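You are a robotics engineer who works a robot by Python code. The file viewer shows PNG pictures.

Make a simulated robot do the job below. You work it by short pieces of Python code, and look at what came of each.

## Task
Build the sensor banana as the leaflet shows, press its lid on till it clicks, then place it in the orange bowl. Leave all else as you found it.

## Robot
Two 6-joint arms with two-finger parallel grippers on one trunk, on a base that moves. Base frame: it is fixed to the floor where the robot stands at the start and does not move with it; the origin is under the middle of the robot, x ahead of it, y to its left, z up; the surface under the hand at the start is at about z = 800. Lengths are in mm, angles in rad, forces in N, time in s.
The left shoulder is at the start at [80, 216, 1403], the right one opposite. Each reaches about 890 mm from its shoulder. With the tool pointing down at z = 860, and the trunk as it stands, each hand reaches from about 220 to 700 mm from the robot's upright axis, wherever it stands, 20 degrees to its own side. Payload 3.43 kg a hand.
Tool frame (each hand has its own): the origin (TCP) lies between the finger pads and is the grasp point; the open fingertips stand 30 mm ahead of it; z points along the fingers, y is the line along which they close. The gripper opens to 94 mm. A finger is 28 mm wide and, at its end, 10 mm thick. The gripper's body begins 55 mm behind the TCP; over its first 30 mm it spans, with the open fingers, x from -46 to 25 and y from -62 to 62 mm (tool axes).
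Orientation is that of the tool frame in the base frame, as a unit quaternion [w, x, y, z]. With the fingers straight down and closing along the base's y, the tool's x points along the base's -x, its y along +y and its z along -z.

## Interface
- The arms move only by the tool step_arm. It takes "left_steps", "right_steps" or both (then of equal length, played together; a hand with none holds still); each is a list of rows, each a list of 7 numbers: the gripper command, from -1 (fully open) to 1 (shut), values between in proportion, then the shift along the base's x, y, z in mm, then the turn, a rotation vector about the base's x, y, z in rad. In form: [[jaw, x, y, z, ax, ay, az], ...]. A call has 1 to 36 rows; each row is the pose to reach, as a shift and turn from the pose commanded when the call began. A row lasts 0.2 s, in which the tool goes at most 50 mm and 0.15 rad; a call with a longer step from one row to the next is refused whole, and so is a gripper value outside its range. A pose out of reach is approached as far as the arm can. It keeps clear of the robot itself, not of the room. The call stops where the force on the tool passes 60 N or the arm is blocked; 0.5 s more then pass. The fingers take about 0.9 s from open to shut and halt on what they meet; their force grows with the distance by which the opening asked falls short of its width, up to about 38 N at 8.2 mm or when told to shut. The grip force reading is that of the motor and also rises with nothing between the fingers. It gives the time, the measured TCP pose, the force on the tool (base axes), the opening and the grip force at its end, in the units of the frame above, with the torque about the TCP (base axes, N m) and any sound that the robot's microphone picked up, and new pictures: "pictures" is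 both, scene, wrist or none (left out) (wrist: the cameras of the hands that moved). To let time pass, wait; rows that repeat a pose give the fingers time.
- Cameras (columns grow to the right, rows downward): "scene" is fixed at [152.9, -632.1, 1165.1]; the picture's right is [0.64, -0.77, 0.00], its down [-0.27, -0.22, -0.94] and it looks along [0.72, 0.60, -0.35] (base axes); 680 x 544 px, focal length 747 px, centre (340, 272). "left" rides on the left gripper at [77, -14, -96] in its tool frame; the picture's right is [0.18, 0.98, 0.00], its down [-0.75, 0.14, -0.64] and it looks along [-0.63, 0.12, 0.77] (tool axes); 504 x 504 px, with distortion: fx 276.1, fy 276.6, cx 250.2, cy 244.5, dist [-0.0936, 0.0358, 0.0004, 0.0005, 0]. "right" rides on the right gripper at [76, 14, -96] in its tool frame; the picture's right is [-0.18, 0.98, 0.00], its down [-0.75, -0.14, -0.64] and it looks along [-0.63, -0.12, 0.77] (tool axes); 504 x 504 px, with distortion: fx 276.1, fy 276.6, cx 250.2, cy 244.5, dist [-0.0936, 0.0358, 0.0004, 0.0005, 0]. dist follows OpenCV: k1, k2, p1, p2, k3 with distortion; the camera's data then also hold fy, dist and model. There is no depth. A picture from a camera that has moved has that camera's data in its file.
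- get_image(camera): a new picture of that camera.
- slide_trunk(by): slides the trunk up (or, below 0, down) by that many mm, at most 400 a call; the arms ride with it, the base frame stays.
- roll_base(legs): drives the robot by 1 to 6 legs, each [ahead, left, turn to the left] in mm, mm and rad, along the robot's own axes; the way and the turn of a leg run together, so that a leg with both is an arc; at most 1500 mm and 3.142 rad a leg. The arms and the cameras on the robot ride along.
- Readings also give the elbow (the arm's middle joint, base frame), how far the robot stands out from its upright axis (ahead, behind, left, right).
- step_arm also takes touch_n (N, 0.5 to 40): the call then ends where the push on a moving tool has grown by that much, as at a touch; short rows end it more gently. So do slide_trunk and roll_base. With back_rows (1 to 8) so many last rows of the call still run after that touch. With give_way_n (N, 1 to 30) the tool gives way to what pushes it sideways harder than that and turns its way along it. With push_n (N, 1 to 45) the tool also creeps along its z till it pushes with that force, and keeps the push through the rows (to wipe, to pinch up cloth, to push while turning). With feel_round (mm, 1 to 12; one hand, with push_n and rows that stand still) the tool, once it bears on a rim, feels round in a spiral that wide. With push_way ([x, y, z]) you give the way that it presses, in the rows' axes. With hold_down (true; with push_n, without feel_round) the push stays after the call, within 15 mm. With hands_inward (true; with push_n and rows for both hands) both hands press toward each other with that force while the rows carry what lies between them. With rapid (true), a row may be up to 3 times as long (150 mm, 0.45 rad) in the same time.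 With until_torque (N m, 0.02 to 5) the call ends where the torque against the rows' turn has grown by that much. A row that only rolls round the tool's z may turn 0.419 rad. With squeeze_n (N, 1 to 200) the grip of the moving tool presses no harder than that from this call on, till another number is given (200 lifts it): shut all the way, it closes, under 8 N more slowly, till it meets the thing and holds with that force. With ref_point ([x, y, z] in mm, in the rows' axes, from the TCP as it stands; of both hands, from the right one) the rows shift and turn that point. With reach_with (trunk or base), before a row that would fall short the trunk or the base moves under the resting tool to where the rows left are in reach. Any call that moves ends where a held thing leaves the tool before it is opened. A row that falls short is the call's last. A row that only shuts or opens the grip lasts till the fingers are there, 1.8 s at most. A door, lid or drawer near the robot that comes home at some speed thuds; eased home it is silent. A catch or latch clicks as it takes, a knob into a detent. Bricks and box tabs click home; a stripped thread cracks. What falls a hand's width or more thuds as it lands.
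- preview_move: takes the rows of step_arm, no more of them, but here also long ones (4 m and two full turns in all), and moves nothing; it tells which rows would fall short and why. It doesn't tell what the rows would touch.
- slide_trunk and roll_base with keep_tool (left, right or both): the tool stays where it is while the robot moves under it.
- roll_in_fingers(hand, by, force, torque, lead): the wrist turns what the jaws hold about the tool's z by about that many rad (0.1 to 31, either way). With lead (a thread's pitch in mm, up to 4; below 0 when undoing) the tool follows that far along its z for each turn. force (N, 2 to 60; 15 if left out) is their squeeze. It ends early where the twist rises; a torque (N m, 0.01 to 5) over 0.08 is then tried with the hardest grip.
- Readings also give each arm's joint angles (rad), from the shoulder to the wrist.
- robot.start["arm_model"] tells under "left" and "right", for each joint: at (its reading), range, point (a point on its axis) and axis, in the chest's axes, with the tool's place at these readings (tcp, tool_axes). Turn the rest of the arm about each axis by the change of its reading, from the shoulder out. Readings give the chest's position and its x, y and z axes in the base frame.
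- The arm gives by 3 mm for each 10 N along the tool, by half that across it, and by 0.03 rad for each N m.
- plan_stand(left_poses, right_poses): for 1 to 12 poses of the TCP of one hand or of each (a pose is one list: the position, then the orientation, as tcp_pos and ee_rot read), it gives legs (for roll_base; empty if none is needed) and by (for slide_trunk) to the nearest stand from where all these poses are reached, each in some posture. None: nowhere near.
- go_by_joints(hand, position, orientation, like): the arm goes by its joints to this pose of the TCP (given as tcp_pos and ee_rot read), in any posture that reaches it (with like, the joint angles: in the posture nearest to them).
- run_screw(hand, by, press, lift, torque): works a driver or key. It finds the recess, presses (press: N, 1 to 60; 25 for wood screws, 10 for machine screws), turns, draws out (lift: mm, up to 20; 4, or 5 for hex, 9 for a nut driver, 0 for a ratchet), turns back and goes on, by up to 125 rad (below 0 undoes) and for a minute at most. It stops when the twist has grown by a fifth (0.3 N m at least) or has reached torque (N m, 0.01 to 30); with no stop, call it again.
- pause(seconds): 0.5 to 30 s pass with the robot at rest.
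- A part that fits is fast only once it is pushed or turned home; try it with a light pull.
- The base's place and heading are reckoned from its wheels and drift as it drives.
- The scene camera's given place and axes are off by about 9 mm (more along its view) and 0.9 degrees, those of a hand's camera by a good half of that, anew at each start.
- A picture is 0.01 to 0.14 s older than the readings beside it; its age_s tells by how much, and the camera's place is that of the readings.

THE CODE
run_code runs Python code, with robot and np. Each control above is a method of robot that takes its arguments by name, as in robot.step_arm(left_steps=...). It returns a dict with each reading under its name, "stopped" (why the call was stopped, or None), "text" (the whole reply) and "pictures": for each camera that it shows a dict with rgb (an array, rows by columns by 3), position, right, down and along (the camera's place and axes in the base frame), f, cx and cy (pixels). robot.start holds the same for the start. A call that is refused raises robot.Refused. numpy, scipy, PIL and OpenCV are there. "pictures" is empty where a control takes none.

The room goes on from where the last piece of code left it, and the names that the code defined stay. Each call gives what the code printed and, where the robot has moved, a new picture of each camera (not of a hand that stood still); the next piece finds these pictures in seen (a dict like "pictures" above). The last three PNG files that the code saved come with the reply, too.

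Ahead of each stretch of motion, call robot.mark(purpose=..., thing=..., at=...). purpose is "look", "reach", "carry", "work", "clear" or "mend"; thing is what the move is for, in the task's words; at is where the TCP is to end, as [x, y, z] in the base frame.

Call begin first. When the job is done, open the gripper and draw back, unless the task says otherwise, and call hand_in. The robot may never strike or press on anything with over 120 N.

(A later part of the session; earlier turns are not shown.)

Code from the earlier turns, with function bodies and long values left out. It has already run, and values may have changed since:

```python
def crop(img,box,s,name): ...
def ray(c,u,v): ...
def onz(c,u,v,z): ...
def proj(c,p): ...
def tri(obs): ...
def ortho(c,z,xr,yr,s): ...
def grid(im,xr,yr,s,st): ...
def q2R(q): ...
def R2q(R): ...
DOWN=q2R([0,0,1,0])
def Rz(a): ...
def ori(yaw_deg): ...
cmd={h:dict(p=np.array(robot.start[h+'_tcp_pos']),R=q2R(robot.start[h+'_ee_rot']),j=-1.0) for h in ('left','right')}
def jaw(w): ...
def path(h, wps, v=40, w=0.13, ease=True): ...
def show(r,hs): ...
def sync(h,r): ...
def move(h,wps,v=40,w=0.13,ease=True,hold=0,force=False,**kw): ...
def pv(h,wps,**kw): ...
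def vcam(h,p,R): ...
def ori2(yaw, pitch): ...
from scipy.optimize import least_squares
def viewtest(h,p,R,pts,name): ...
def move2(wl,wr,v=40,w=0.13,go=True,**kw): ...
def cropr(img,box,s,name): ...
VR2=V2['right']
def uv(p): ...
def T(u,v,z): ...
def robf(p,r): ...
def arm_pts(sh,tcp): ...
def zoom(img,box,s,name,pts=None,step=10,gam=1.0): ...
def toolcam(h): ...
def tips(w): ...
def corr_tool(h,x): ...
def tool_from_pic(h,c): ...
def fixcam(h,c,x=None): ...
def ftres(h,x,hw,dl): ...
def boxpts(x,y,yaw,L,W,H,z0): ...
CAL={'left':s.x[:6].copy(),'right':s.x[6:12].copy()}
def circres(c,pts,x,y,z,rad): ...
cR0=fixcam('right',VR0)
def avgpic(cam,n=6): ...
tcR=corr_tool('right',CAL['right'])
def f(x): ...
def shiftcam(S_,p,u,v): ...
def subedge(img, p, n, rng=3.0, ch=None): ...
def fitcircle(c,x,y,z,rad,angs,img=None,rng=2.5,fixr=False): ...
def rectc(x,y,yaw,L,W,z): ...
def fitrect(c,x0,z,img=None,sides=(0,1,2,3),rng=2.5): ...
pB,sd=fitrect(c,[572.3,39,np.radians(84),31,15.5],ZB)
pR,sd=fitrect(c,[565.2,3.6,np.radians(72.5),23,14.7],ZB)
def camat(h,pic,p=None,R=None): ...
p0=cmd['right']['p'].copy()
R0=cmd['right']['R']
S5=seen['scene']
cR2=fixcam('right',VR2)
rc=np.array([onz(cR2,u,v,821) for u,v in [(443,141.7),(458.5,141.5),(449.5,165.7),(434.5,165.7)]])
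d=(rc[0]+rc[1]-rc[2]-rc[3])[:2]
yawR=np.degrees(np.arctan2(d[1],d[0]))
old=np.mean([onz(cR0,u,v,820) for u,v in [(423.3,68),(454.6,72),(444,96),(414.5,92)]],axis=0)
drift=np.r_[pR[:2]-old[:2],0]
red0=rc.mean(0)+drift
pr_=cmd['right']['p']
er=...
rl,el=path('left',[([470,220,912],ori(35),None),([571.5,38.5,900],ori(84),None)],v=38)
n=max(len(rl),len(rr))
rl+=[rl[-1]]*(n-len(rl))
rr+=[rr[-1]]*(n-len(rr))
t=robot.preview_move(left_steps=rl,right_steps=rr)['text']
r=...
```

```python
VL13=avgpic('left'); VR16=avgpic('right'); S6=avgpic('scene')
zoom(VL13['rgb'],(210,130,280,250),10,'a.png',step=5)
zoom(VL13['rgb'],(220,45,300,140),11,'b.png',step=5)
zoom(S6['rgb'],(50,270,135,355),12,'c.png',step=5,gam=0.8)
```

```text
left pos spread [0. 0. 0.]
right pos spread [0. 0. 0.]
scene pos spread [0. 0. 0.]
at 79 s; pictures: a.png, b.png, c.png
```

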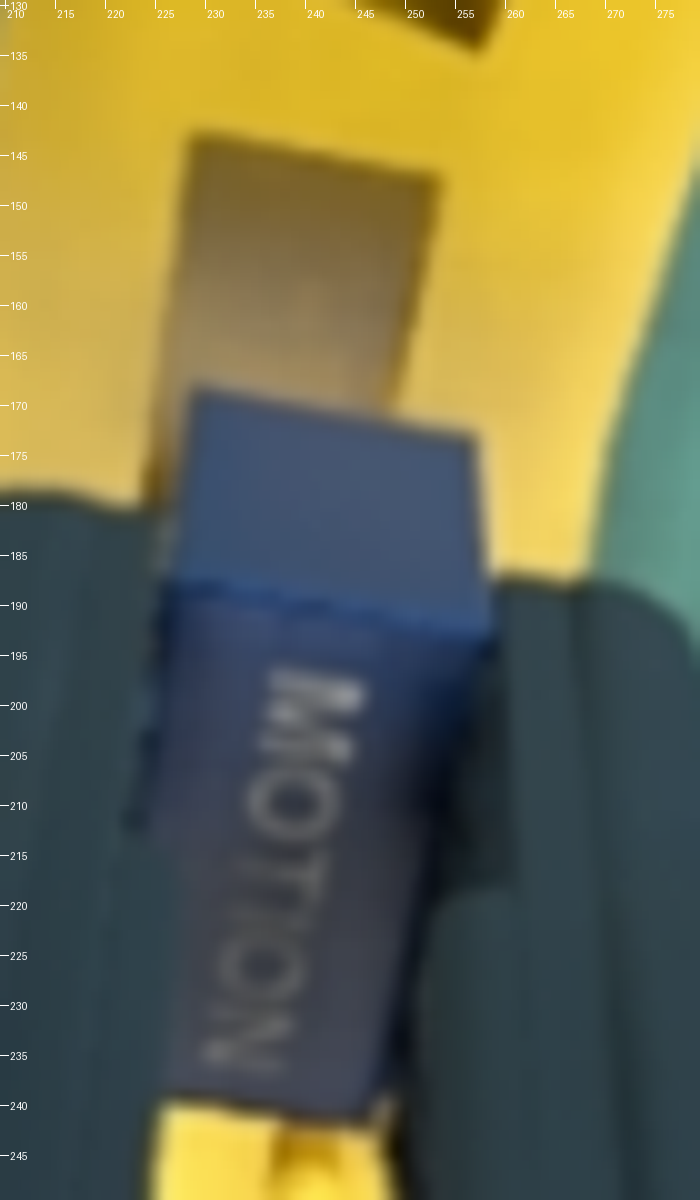

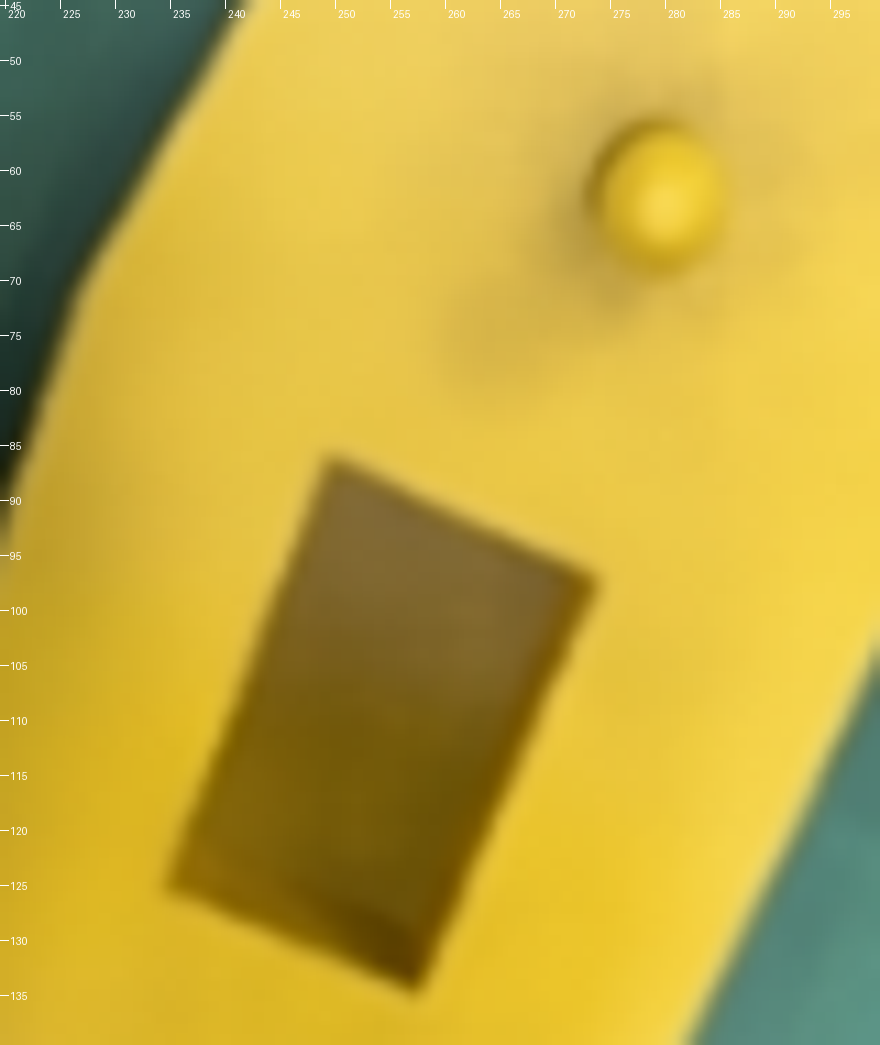

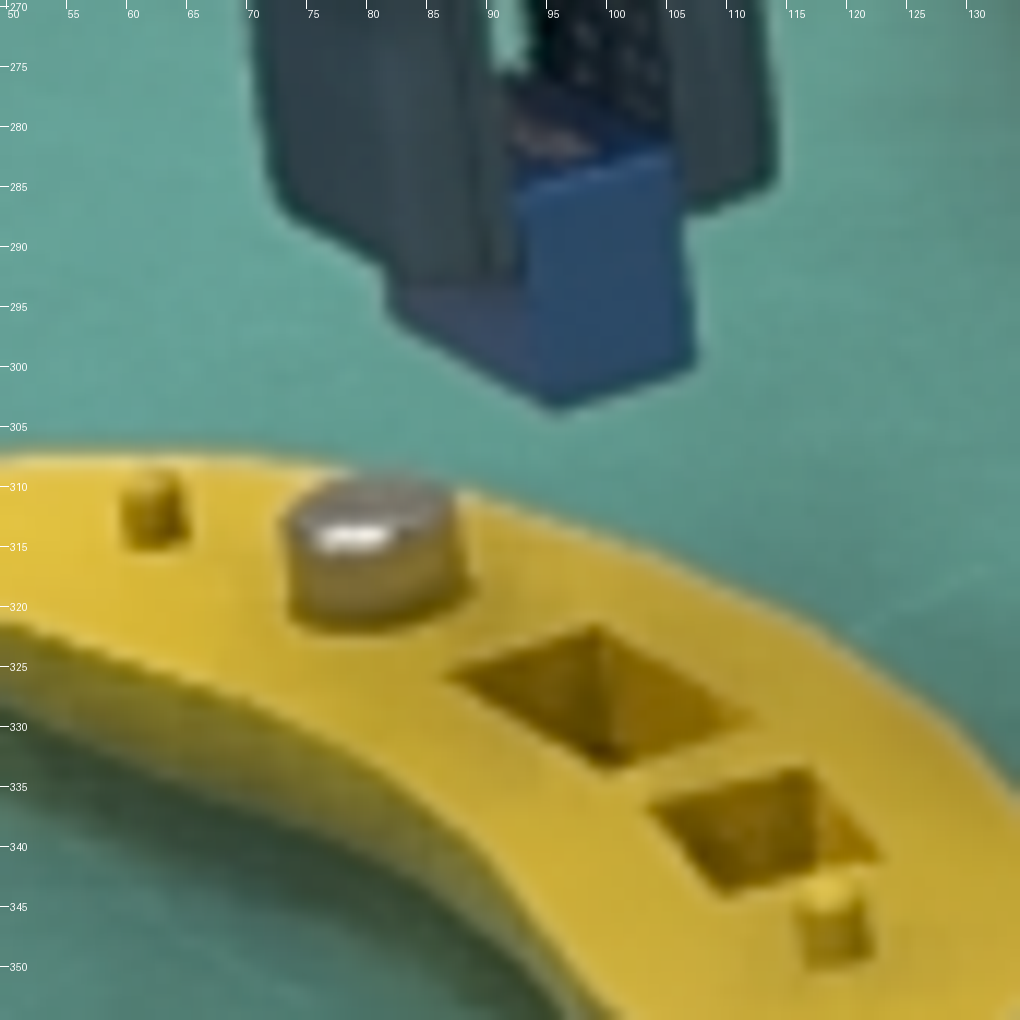

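```python
tcL=corr_tool('left',CAL['left'])
def lineres(c,A,B,u,v):
    p,q=proj(c,[A,B]); d=(q-p)/np.linalg.norm(q-p); return (np.array([u,v])-p)@[-d[1],d[0]]
def f(x):
    B=boxpts(x[0],x[1],x[2],x[3],x[4],x[5],x[6])  # tool frame: k=0 top, k=1 bottom
    o=[proj(tcL,B[k])[0]-uv_ for k,uv_ in [((1,-1,1),(228.7,167.7)),((1,1,1),(257.3,172.7)),((1,-1,0),(226,187.7)),((1,1,0),(258.8,193.2))]]
    return np.r_[np.concatenate(o)/.4,lineres(tcL,B[(-1,-1,0)],B[(-1,1,0)],226,239.5)/.4,lineres(tcL,B[(-1,-1,0)],B[(-1,1,0)],246,242.5)/.4,(x[3]-30)/.3,(x[4]-15)/.3,(x[5]-21)/.5,x[2]/0.01,(x[6]+x[5]-44)/1.2]
s=least_squares(f,[0,0,0,30,15,21,23]); bT=s.x; print('block in tool',bT,s.fun)
cl=camat('left',VL13); Rl=tool_from_pic('left',VL13)[1]; print(np.degrees((Rl*DOWN.inv()).as_rotvec()))
B=boxpts(*bT[:7]); Bw={k:cmd['left']['p']+Rl.apply(v) for k,v in B.items()}
bb=cmd['left']['p']+Rl.apply([bT[0],bT[1],bT[5]+bT[6]]); print('bottom',bb)
Sc=shiftcam(S6,Bw[(1,1,1)],95.7,304.2); print(proj(Sc,[Bw[(-1,1,1)],Bw[(1,-1,1)]]))
for k,(a_,b_) in dict(b1=((228.3,142.4),(112.8,329.3)),b2=((253.8,147),(100.2,334)),r1=((249.2,85.7),(123.3,341)),r2=((274.1,97),(109.7,344.4)),r3=((257.8,135.4),(103,336.5)),r4=((234.2,125.2),(116.8,333.2))).items(): print(k,tri([(cl,*a_),(Sc,*b_)]))
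for z in (819,820,821,822):
    r_,sd=fitrect(cl,[565,3.7,1.26,23,15],z,rng=4); n1,n2=onz(cl,228.3,142.4,z),onz(cl,253.8,147,z)
    yaw=r_[2]+(pB[2]-pR[2]); ctr=(n1+n2)[:2]/2+15.5*np.array([np.cos(yaw),np.sin(yaw)])
    print(z,r_,'blue yaw',np.degrees(yaw),'w',np.linalg.norm(n1-n2),'offset',ctr-bb[:2])
```

```text
block in tool [-1.16 -0.01  0.   29.88 15.   21.03 23.36] [ 0.14  0.04  0.63  0.14 -0.09 -0.16 -0.54 -0.27 -0.27 -0.08 -0.4   0.01
  0.07  0.02  0.33]
[-0.13 -0.4  83.89]
bottom [571.91  39.77 855.61]
[[ 82.6  296.52]
 [108.69 300.39]]
b1 (array([579.73,  24.26, 820.78]), [0.8, 0.8])
b2 (array([564.33,  25.81, 820.18]), [0.4, 0.4])
r1 (array([569.87,  -8.35, 820.3 ]), [0.4, 0.4])
r2 (array([555.83,  -3.93, 820.15]), [0.1, 0.1])
r3 (array([562.69,  18.39, 820.06]), [0.2, 0.2])
r4 (array([576.96,  13.58, 820.29]), [0.4, 0.4])
819 [566.57   4.98   1.26  23.14  14.95] blue yaw 84.27781689251762 w 15.991457237580269 offset [2.16 0.84]
820 [566.6    4.73   1.26  23.    14.86] blue yaw 84.27949545020304 w 15.896540138645204 offset [2.15 0.47]
821 [566.63   4.48   1.26  22.85  14.77] blue yaw 84.24871923825143 w 15.80162303971025 offset [2.16 0.1 ]
822 [566.66   4.23   1.26  22.72  14.68] blue yaw 84.25132325486716 w 15.706705940775185 offset [ 2.15 -0.27]
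at 79 s; pictures: none, as the robot has not moved
```

```python
zoom(VR16['rgb'],(220,145,285,215),14,'a.png',step=5)
zoom(S6['rgb'],(410,370,475,430),14,'b.png',step=5)
```

```text
at 79 s; pictures: a.png, b.png
```

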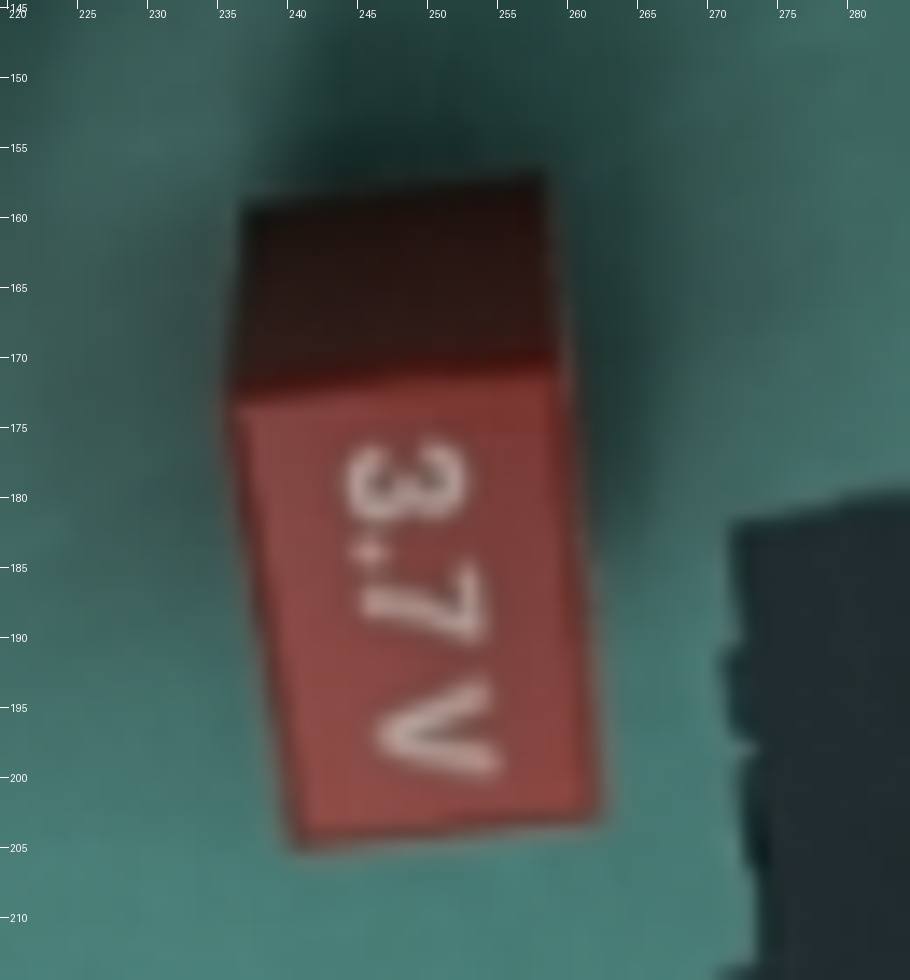

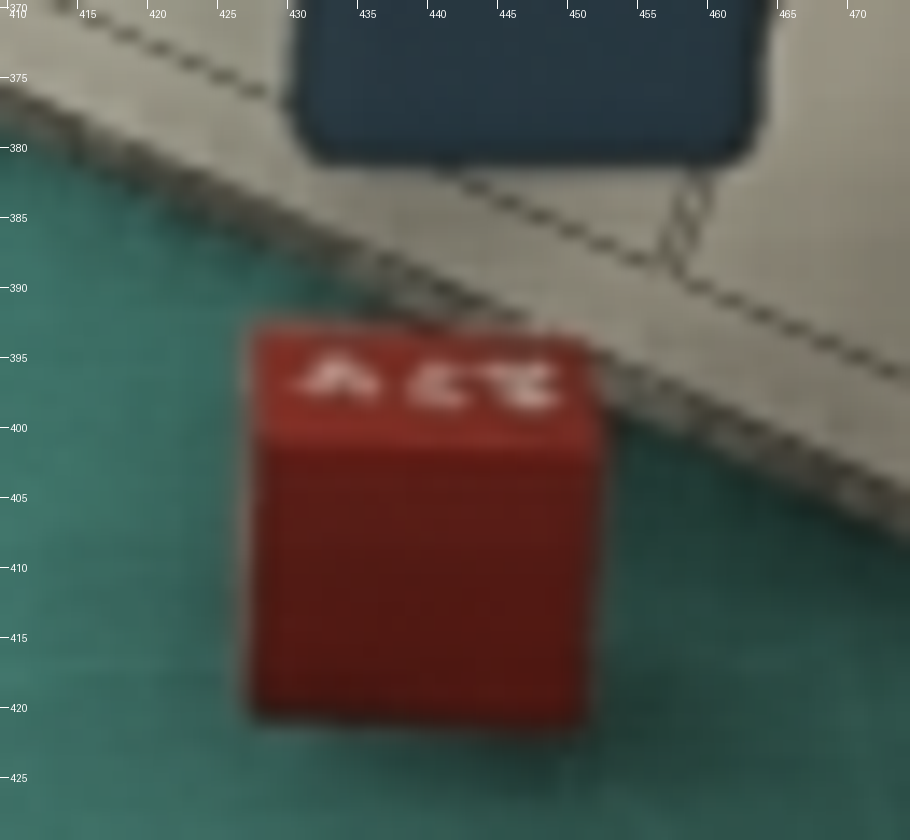

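```python
cr=camat('right',VR16)
obs=[((-1,-1,0),236.5,158.7),((-1,1,0),258.5,156.5),((-1,-1,1),235.2,173),((-1,1,1),260.2,170.3),((1,-1,1),239.8,205.8),((1,1,1),262.8,203.4)]
def f(x):
    B=boxpts(*x[:7]); return np.r_[np.concatenate([proj(cr,B[k])[0]-[u,v] for k,u,v in obs])/.4,(x[6]-800)/1.5]
s=least_squares(f,[680,-328,np.radians(129),22,14,21,800]); red=s.x; print(red,np.degrees(red[2]),s.fun)
gR=np.array([red[0],red[1],red[6]+red[5]-7.7+30]); gL=cmd['left']['p']+[2.15,0.4,-32.4]
print(gR,gL)
robot.mark(purpose='carry',thing='blue block',at=list(gL))
r=move2([(gL+[0,0,12],ori(84.35),None),(gL,None,None)],[(gR+[0,0,16],ori(np.degrees(red[2])),jaw(32)),(gR,None,jaw(28))],v=14)
```

```text
[ 677.17 -328.79    2.19   22.36   14.49   21.25  800.  ] 125.28817155579401 [ 0.13  0.08  1.15 -0.14 -0.47 -0.26 -1.03  0.36  0.32 -0.44  0.04  0.38
 -0.  ]
[ 677.17 -328.79  843.55] [573.65  38.9  867.6 ]
t 81.1 stopped: None
left pos [572.3, 39.5, 866.6] rot(deg) [-0.13, -0.25, 84.41] F [-0.6, -0.3, -0.2] T [0.0, 0.0, -0.06] w 14.0 g 19.2 q [-0.131, 0.185, 0.0, 1.555, -0.002, -1.737, 1.672]
right pos [677.3, -329.1, 842.5] rot(deg) [0.14, 0.14, 125.13] F [0.1, -0.7, 0.2] T [0.02, -0.01, -0.02] w 28.0 g 0.0 q [-0.033, 0.625, 0.0, 0.796, -0.003, -1.424, -2.22]
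at 81 s; pictures: scene, right, left
```

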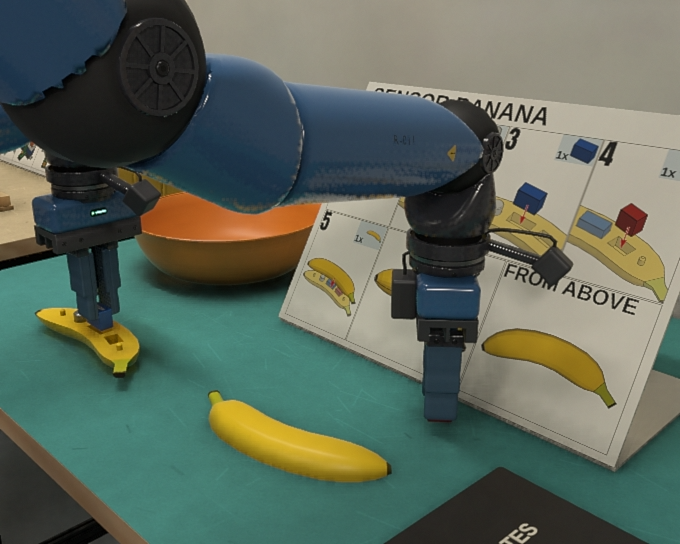

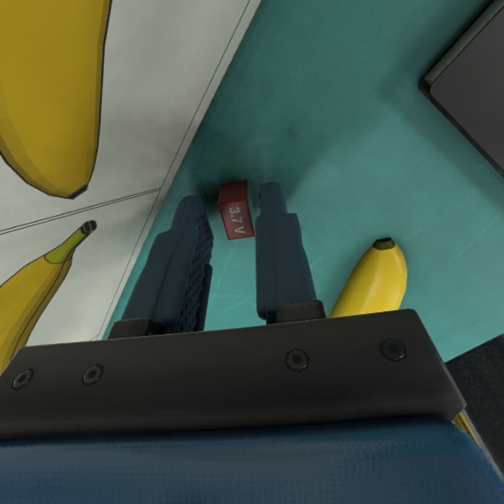

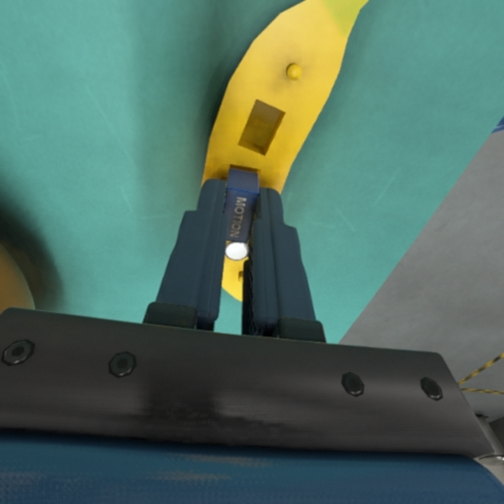

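```python
VL14=avgpic('left'); VR17=avgpic('right'); S7=avgpic('scene')
cl=camat('left',VL14,R=cmd['left']['R']); Rl=cmd['left']['R']
B=boxpts(*bT[:7]); Bw={k:cmd['left']['p']+Rl.apply(v) for k,v in B.items()}; bb=cmd['left']['p']+Rl.apply([bT[0],bT[1],bT[5]+bT[6]])
ideal=rectc(bb[0],bb[1],np.radians(84.35),31,16,bb[2]-3)
zoom(VL14['rgb'],(215,145,275,200),16,'a.png',proj(cl,ideal+[Bw[(1,1,1)],Bw[(1,-1,1)]]),step=5)
zoom(S7['rgb'],(75,300,130,350),18,'b.png',step=5,gam=0.8)
zoom(VR17['rgb'],(190,165,280,255),10,'c.png',step=5,gam=0.7)
for gap in (2,3,4):
    r_,sd=fitrect(cl,[566.6,4.7,1.26,23,15],bb[2]-gap,rng=4); print(gap,r_,sd)
```

```text
left pos spread [0. 0. 0.]
right pos spread [0. 0. 0.]
scene pos spread [0. 0. 0.]
2 [565.77   4.01   1.26  22.81  14.78] 0.052172389790722785
3 [565.7    4.31   1.26  22.97  14.89] 0.05435918055669181
4 [565.63   4.61   1.26  23.15  15.  ] 0.0531208132668206
at 81 s; pictures: a.png, b.png, c.png
```

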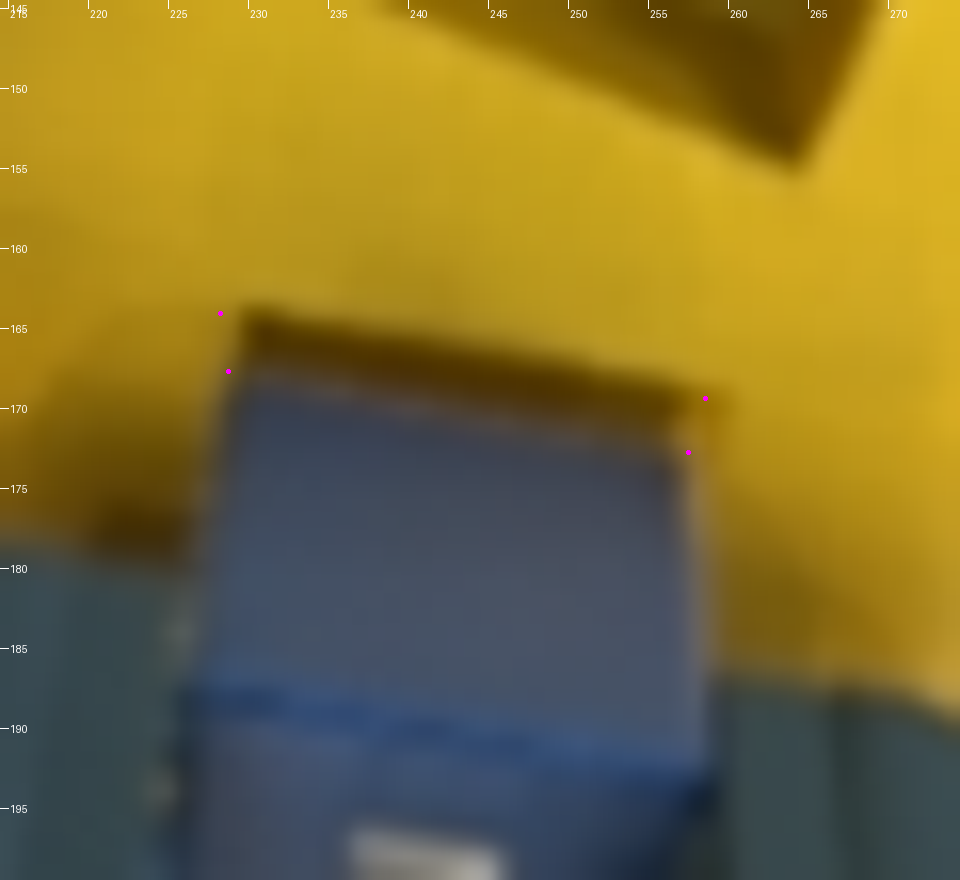

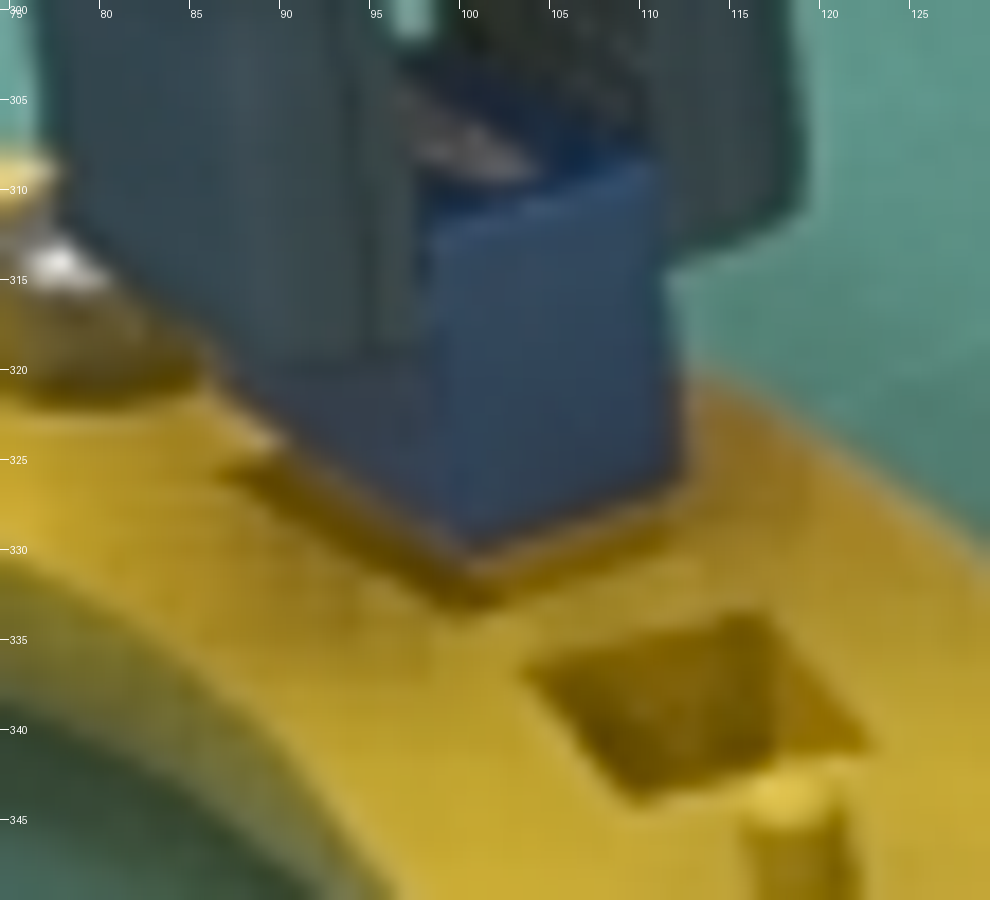

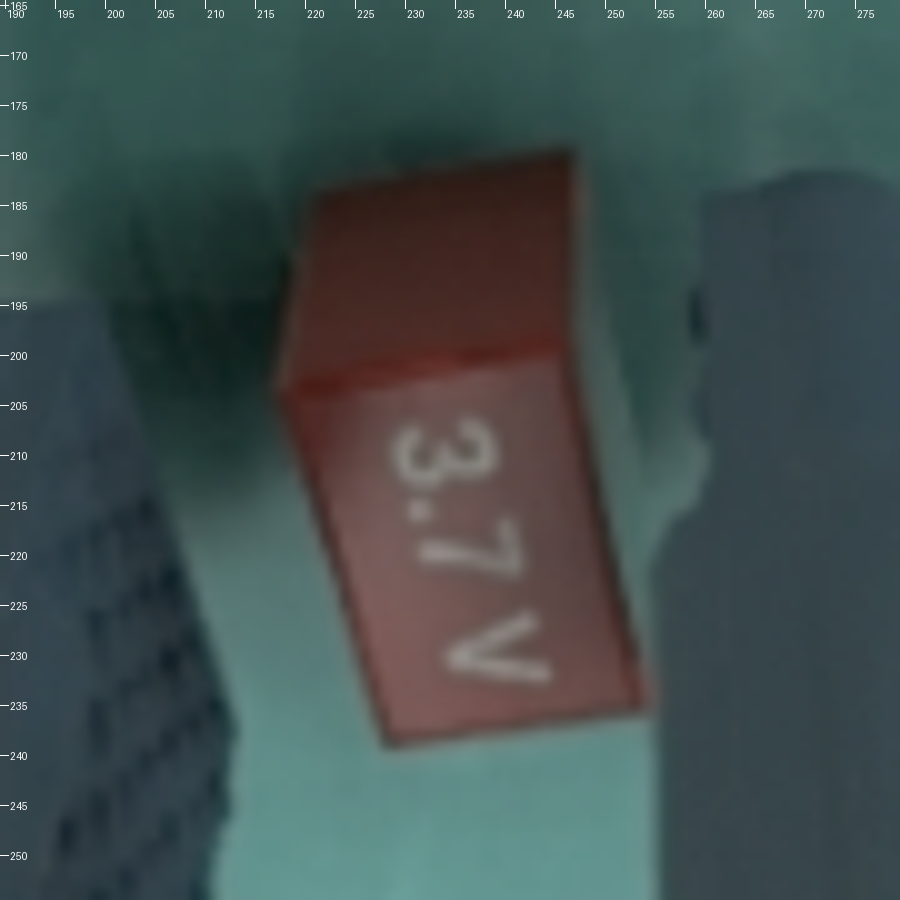

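```python
p0=cmd['left']['p'].copy(); R0=cmd['left']['R']
robot.mark(purpose='work',thing='blue block',at=list(p0+[-.8,-.35,-14]))
r=move('left',[(p0+[-.8,-.35,-0.7],None,None),(p0+[-.8,-.35,-17],None,None)],v=1.7,ease=False,touch_n=4)
print(np.array(r['left_tcp_pos'])-p0)
```

```text
t 83.8 stopped: stopped in row 11 (left hand): the force on the tool changed by as much as was asked; the commanded pose now lies on the row's line, as far along as the tool got
left pos [572.7, 38.8, 851.9] rot(deg) [-0.13, -0.25, 84.41] F [0.7, 0.8, 1.5] T [-0.02, 0.03, -0.04] w 14.0 g 19.1 q [-0.131, 0.182, 0.0, 1.513, -0.002, -1.691, 1.672]
[ -0.95  -0.1  -15.7 ]
at 84 s; pictures: scene, left
```

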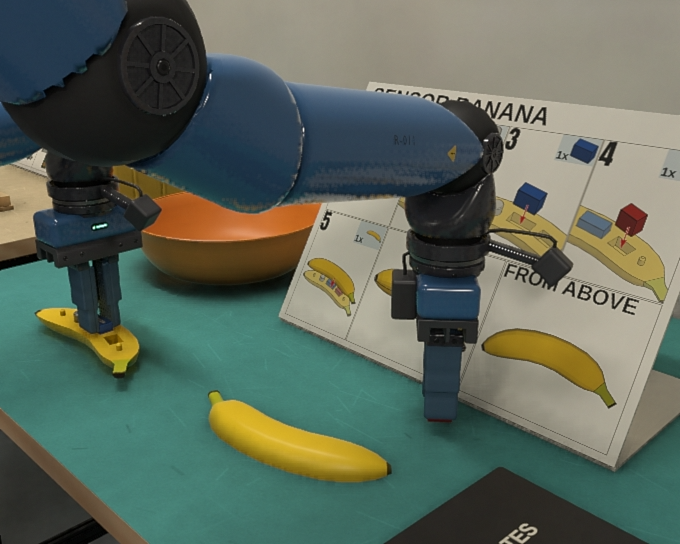

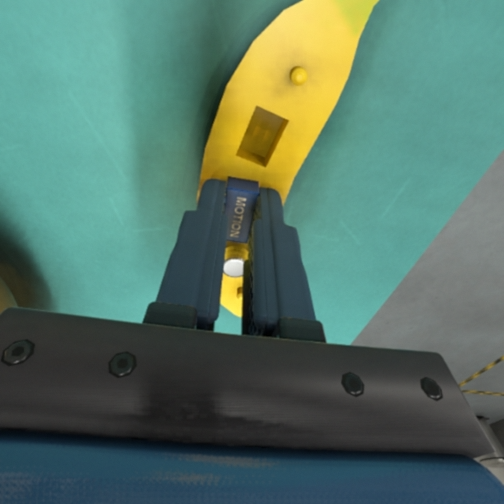

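```python
cmd['left']['p']=np.r_[p0[:2]+[-.8,-.35],852.5]; cmd['left']['R']=R0
robot.mark(purpose='reach',thing='red block',at=list(cmd['right']['p']))
r=move2([(None,None,jaw(26))],[(None,None,1.0)],squeeze_n=20)
```

```text
t 85.3 stopped: None
left pos [572.8, 38.7, 851.6] rot(deg) [-0.13, -0.25, 84.41] F [-0.2, -0.2, -0.1] T [0.0, 0.01, 0.0] w 26.3 g 0.1 q [-0.131, 0.182, 0.0, 1.511, -0.002, -1.691, 1.672]
right pos [677.5, -328.9, 842.6] rot(deg) [0.14, 0.14, 125.13] F [0.7, 0.6, 1.4] T [-0.01, -0.01, 0.0] w 13.3 g 18.2 q [-0.033, 0.627, 0.0, 0.792, -0.003, -1.422, -2.22]
  > left_mean force: [0.08, 0.17, 0.31]
  > right_mean force: [-0.14, -0.09, 0.29]
at 85 s; pictures: scene, right, left
```

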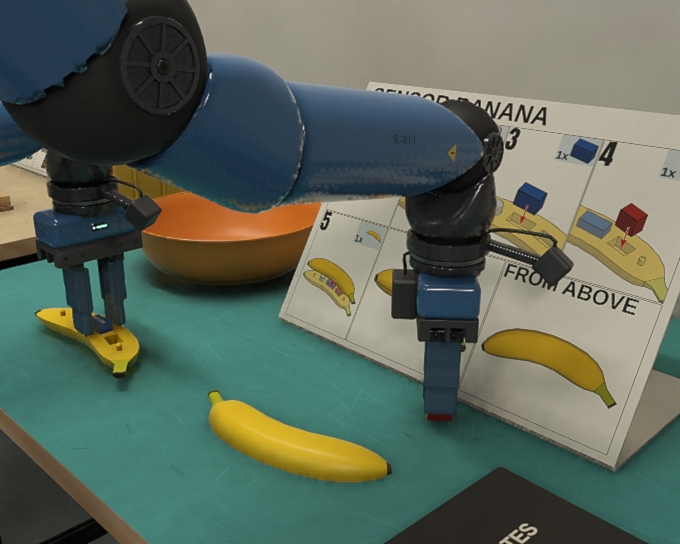

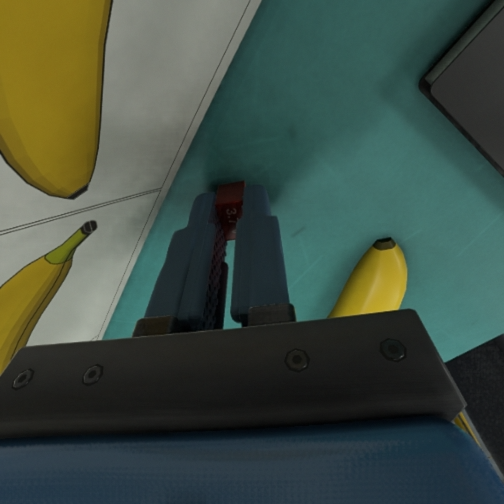

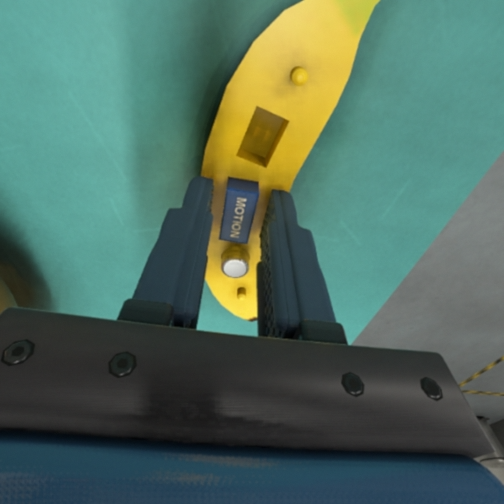

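```python
VL15=seen['left']; VR18=seen['right']
pl=cmd['left']['p']; pr_=cmd['right']['p']
rl,el=path('left',[(pl+[0,0,32],None,jaw(30)),([540,190,905],ori2(30,5),jaw(70)),([500,235,900],ori2(-58,25),-1.0)],v=45,w=0.145)
rr,er=path('right',[(pr_+[-3,0,35],None,None),([565.5,3.8,910],ori(72.2),None)],v=32,w=0.1)
rr=[[1.0,0,0,0,0,0,0]]*2+rr
n=max(len(rl),len(rr)); rl+=[rl[-1]]*(n-len(rl)); rr+=[rr[-1]]*(n-len(rr))
print([round(np.linalg.norm((cmd['left']['p']+a_[1:4])-(cmd['right']['p']+b_[1:4]))) for a_,b_ in zip(rl,rr)])
t=robot.preview_move(left_steps=rl,right_steps=rr)['text']; print(n,t)
if 'short' not in t:
    robot.mark(purpose='carry',thing='red block',at=[565.5,3.8,910])
    r=robot.step_arm(left_steps=rl,right_steps=rr); cmd['left']=el; cmd['right']=er; show(r,['left','right'])
```

```text
[383, 401, 422, 434, 427, 419, 412, 405, 383, 358, 333, 308, 283, 259, 234, 224, 229, 233, 238, 241]
20 every row is in reach
t 89.7 stopped: None
left pos [500.5, 234.5, 899.6] rot(deg) [-12.65, -23.14, -56.88] F [-0.3, -0.4, 0.3] T [0.02, 0.02, 0.0] w 93.9 g 0.0 q [0.634, -0.014, 0.0, 1.841, 0.454, -1.801, -1.464]
right pos [565.1, 4.8, 910.1] rot(deg) [0.0, 0.12, 72.02] F [0.2, 0.0, -0.7] T [0.04, 0.01, -0.02] w 13.3 g 18.8 q [-0.689, 0.536, 0.0, 1.161, 0.0, -1.696, -0.635]
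at 90 s; pictures: scene, right, left
```

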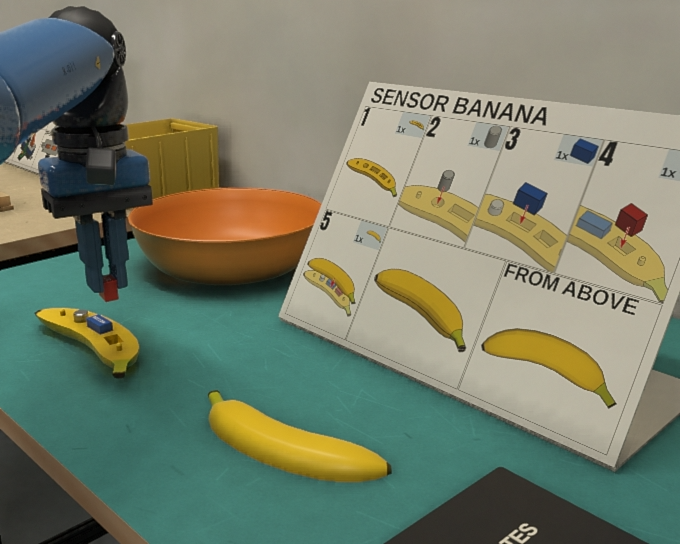

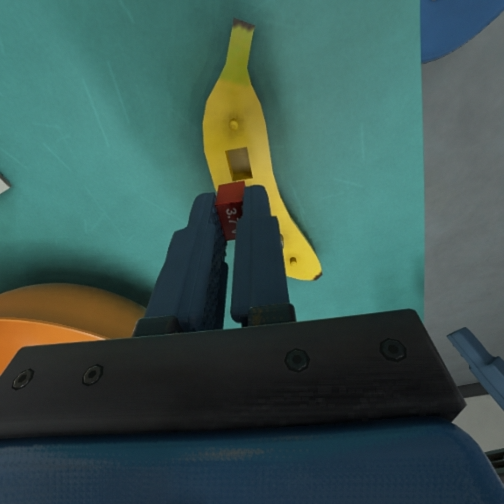

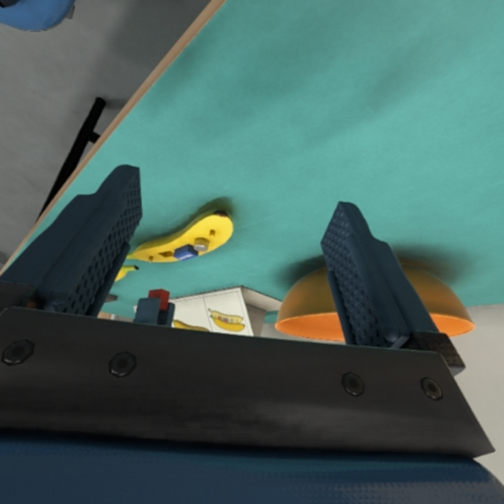

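```python
VR19=avgpic('right'); VL16=avgpic('left'); S8=avgpic('scene'); P19=dict(cmd['right'])
zoom(VR19['rgb'],(205,135,270,250),10,'a.png',step=5,gam=0.7)
zoom(S8['rgb'],(70,265,140,360),12,'b.png',step=5,gam=0.8)
zoom(VR19['rgb'],(180,10,340,295),4.5,'c.png',step=10)
```

```text
right pos spread [0. 0. 0.]
left pos spread [0. 0. 0.]
scene pos spread [0. 0. 0.]
at 90 s; pictures: a.png, b.png, c.png
```

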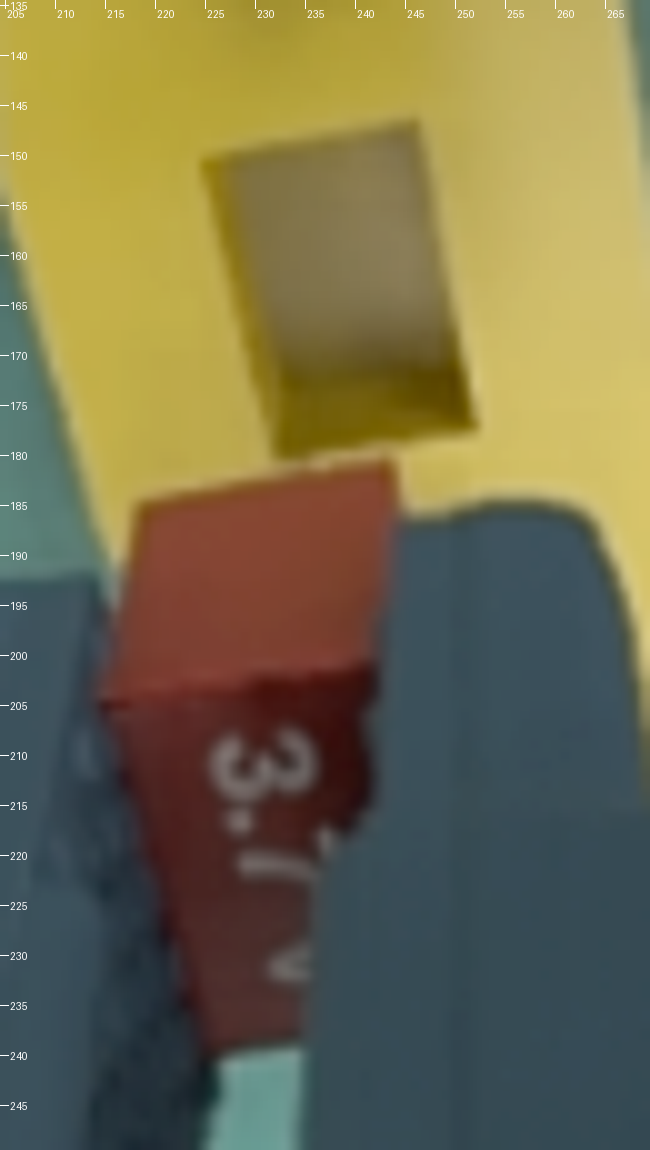

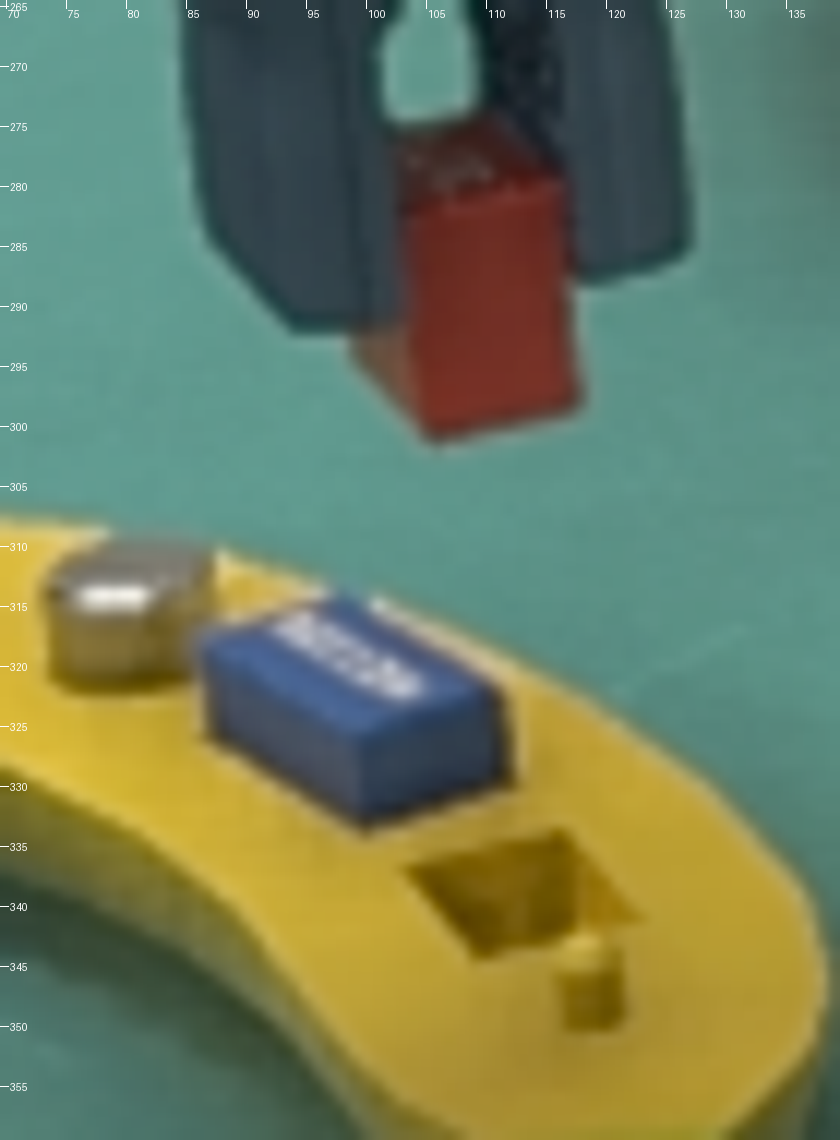

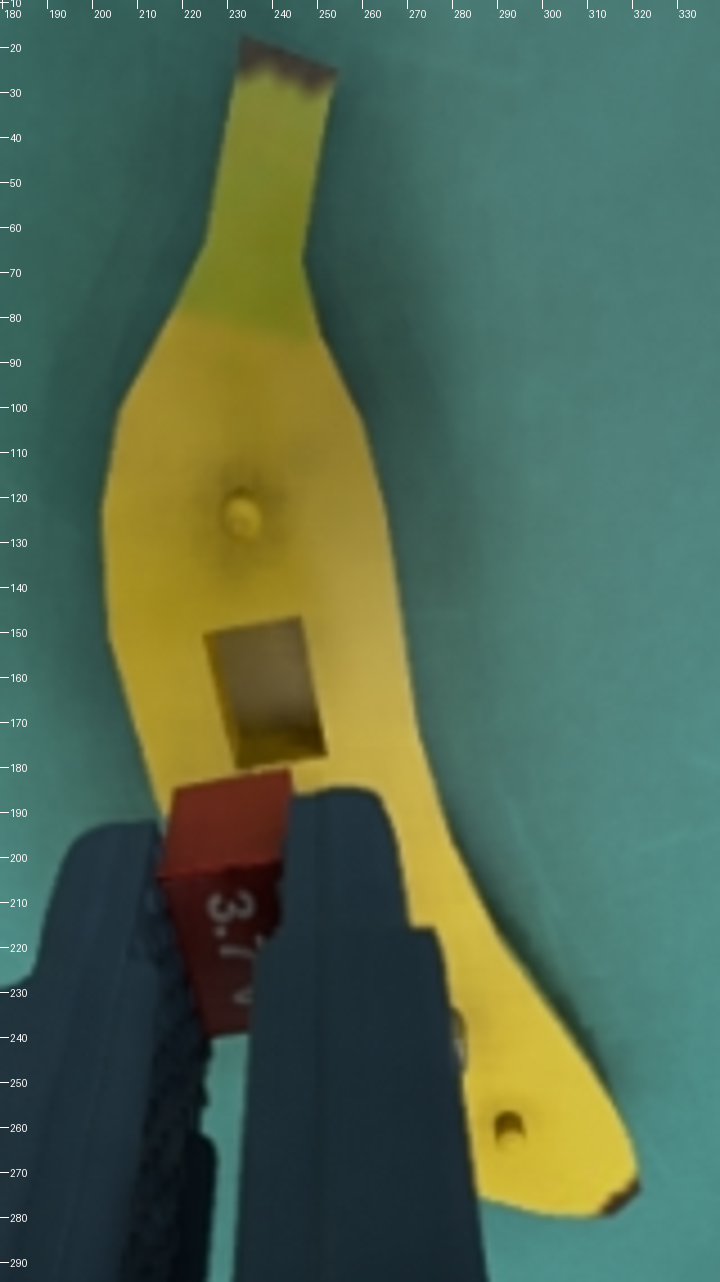

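```python
def f(x):
    B=boxpts(*x[:7])
    o=[proj(tcR,B[k])[0]-uv_ for k,uv_ in [((1,-1,1),(218,184.6)),((1,1,1),(244.3,180.2)),((1,-1,0),(214.3,204.6)),((-1,-1,0),(225.3,240.2))]]
    return np.r_[np.concatenate(o)/.4,lineres(tcR,B[(-1,-1,0)],B[(-1,1,0)],234,239.2)/.4,lineres(tcR,B[(1,-1,0)],B[(1,1,0)],241,200.6)/.4,(x[3]-22)/.3,(x[4]-14)/.3,(x[5]-21)/.5,x[2]/0.01,(x[6]+x[5]-43)/1.2]
s=least_squares(f,[0,0,0,22,14,21,22]); rT=s.x; print('block in tool',rT,np.degrees(rT[2]),s.fun)
Rr=cmd['right']['R']; cr=camat('right',VR19,R=Rr)
B=boxpts(*rT[:7]); Bw={k:cmd['right']['p']+Rr.apply(v) for k,v in B.items()}; rb=cmd['right']['p']+Rr.apply([rT[0],rT[1],rT[5]+rT[6]]); print('bottom',rb)
Sc=shiftcam(S8,Bw[(1,1,1)],105.3,301.7); print(proj(Sc,[Bw[(-1,1,1)],Bw[(1,-1,1)]]))
zs=[]
for k,(a_,b_) in dict(r1=((224.4,150.2),(123.3,341)),r2=((246.3,146.3),(109.5,344.6)),r3=((252.5,177.5),(103,336.7)),r4=((232,180.5),(116.6,333.4))).items(): t=tri([(cr,*a_),(Sc,*b_)]); print(k,t); zs.append(t[0][2])
zb=np.mean(zs); r_,sd=fitrect(cr,[564,4,1.26,23,15],zb,rng=3.5); r_,sd=fitrect(cr,r_,zb,rng=2); print(zb,r_,np.degrees(r_[2]),sd,'offset',r_[:2]-rb[:2])
pR2=r_; zb19=zb
g=cmd['right']['p']+np.r_[r_[:2]-rb[:2],zb+3-rb[2]]; print(g)
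if np.linalg.norm(r_[:2]-rb[:2])<6 and abs(zb-820)<3:
    robot.mark(purpose='carry',thing='red block',at=list(g))
    r=move('right',[(g+[0,0,12],ori(np.degrees(r_[2])),None),(g,None,None)],v=15)
```

```text
block in tool [-0.09 -0.18 -0.   22.04 14.12 20.74 22.18] -0.06567550341154932 [ 0.91 -0.2  -0.31 -0.14 -0.1   0.53 -0.38  0.33  0.34  0.23  0.15  0.4
 -0.53 -0.11 -0.07]
bottom [565.7    3.83 867.08]
[[ 99.21 294.92]
 [118.96 298.91]]
r1 (array([568.56,  -9.74, 819.64]), [0.4, 0.4])
r2 (array([554.59,  -5.03, 819.1 ]), [0.2, 0.2])
r3 (array([561.54,  17.08, 819.03]), [0.3, 0.3])
r4 (array([575.36,  12.07, 819.53]), [0.4, 0.4])
819.3249184425298 [565.44   3.52   1.26  23.1   14.98] 71.93400549044597 0.30790042172209625 offset [-0.26 -0.31]
[565.24   3.49 865.24]
t 90.9 stopped: None
right pos [565.1, 3.9, 865.1] rot(deg) [0.0, 0.12, 72.02] F [0.0, -0.5, 0.0] T [0.0, -0.03, -0.03] w 13.3 g 18.6 q [-0.689, 0.546, 0.0, 1.0, 0.0, -1.546, -0.637]
at 91 s; pictures: scene, right
```

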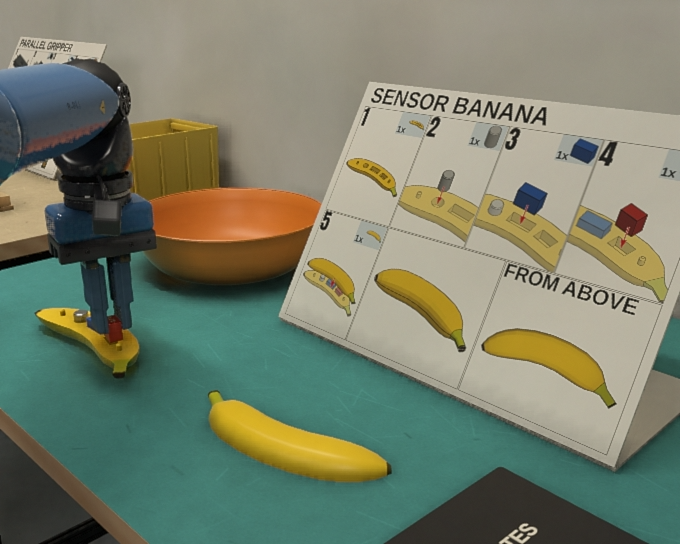

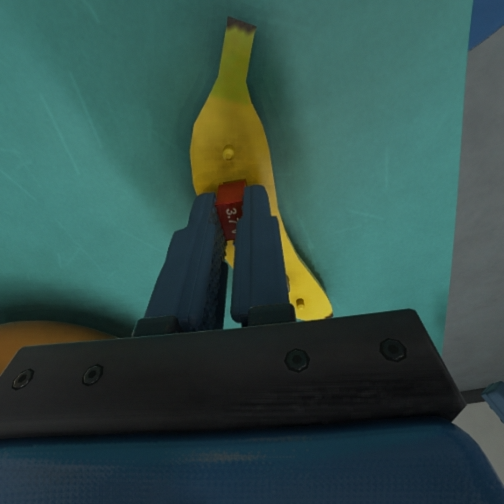

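```python
VR20=avgpic('right'); S9=avgpic('scene'); P20=dict(cmd['right'])
Rr=cmd['right']['R']; cr=camat('right',VR20,R=Rr)
B=boxpts(*rT[:7]); Bw={k:cmd['right']['p']+Rr.apply(v) for k,v in B.items()}; rb=cmd['right']['p']+Rr.apply([rT[0],rT[1],rT[5]+rT[6]])
ideal=rectc(rb[0],rb[1],pR2[2],23,15,rb[2]-3)
zoom(VR20['rgb'],(205,160,260,210),17,'a.png',proj(cr,ideal+[Bw[(1,1,1)],Bw[(1,-1,1)]]),step=5,gam=0.7)
zoom(S9['rgb'],(85,310,135,355),19,'b.png',step=5,gam=0.8)
```

```text
right pos spread [0. 0. 0.]
scene pos spread [0. 0. 0.]
at 91 s; pictures: a.png, b.png
```

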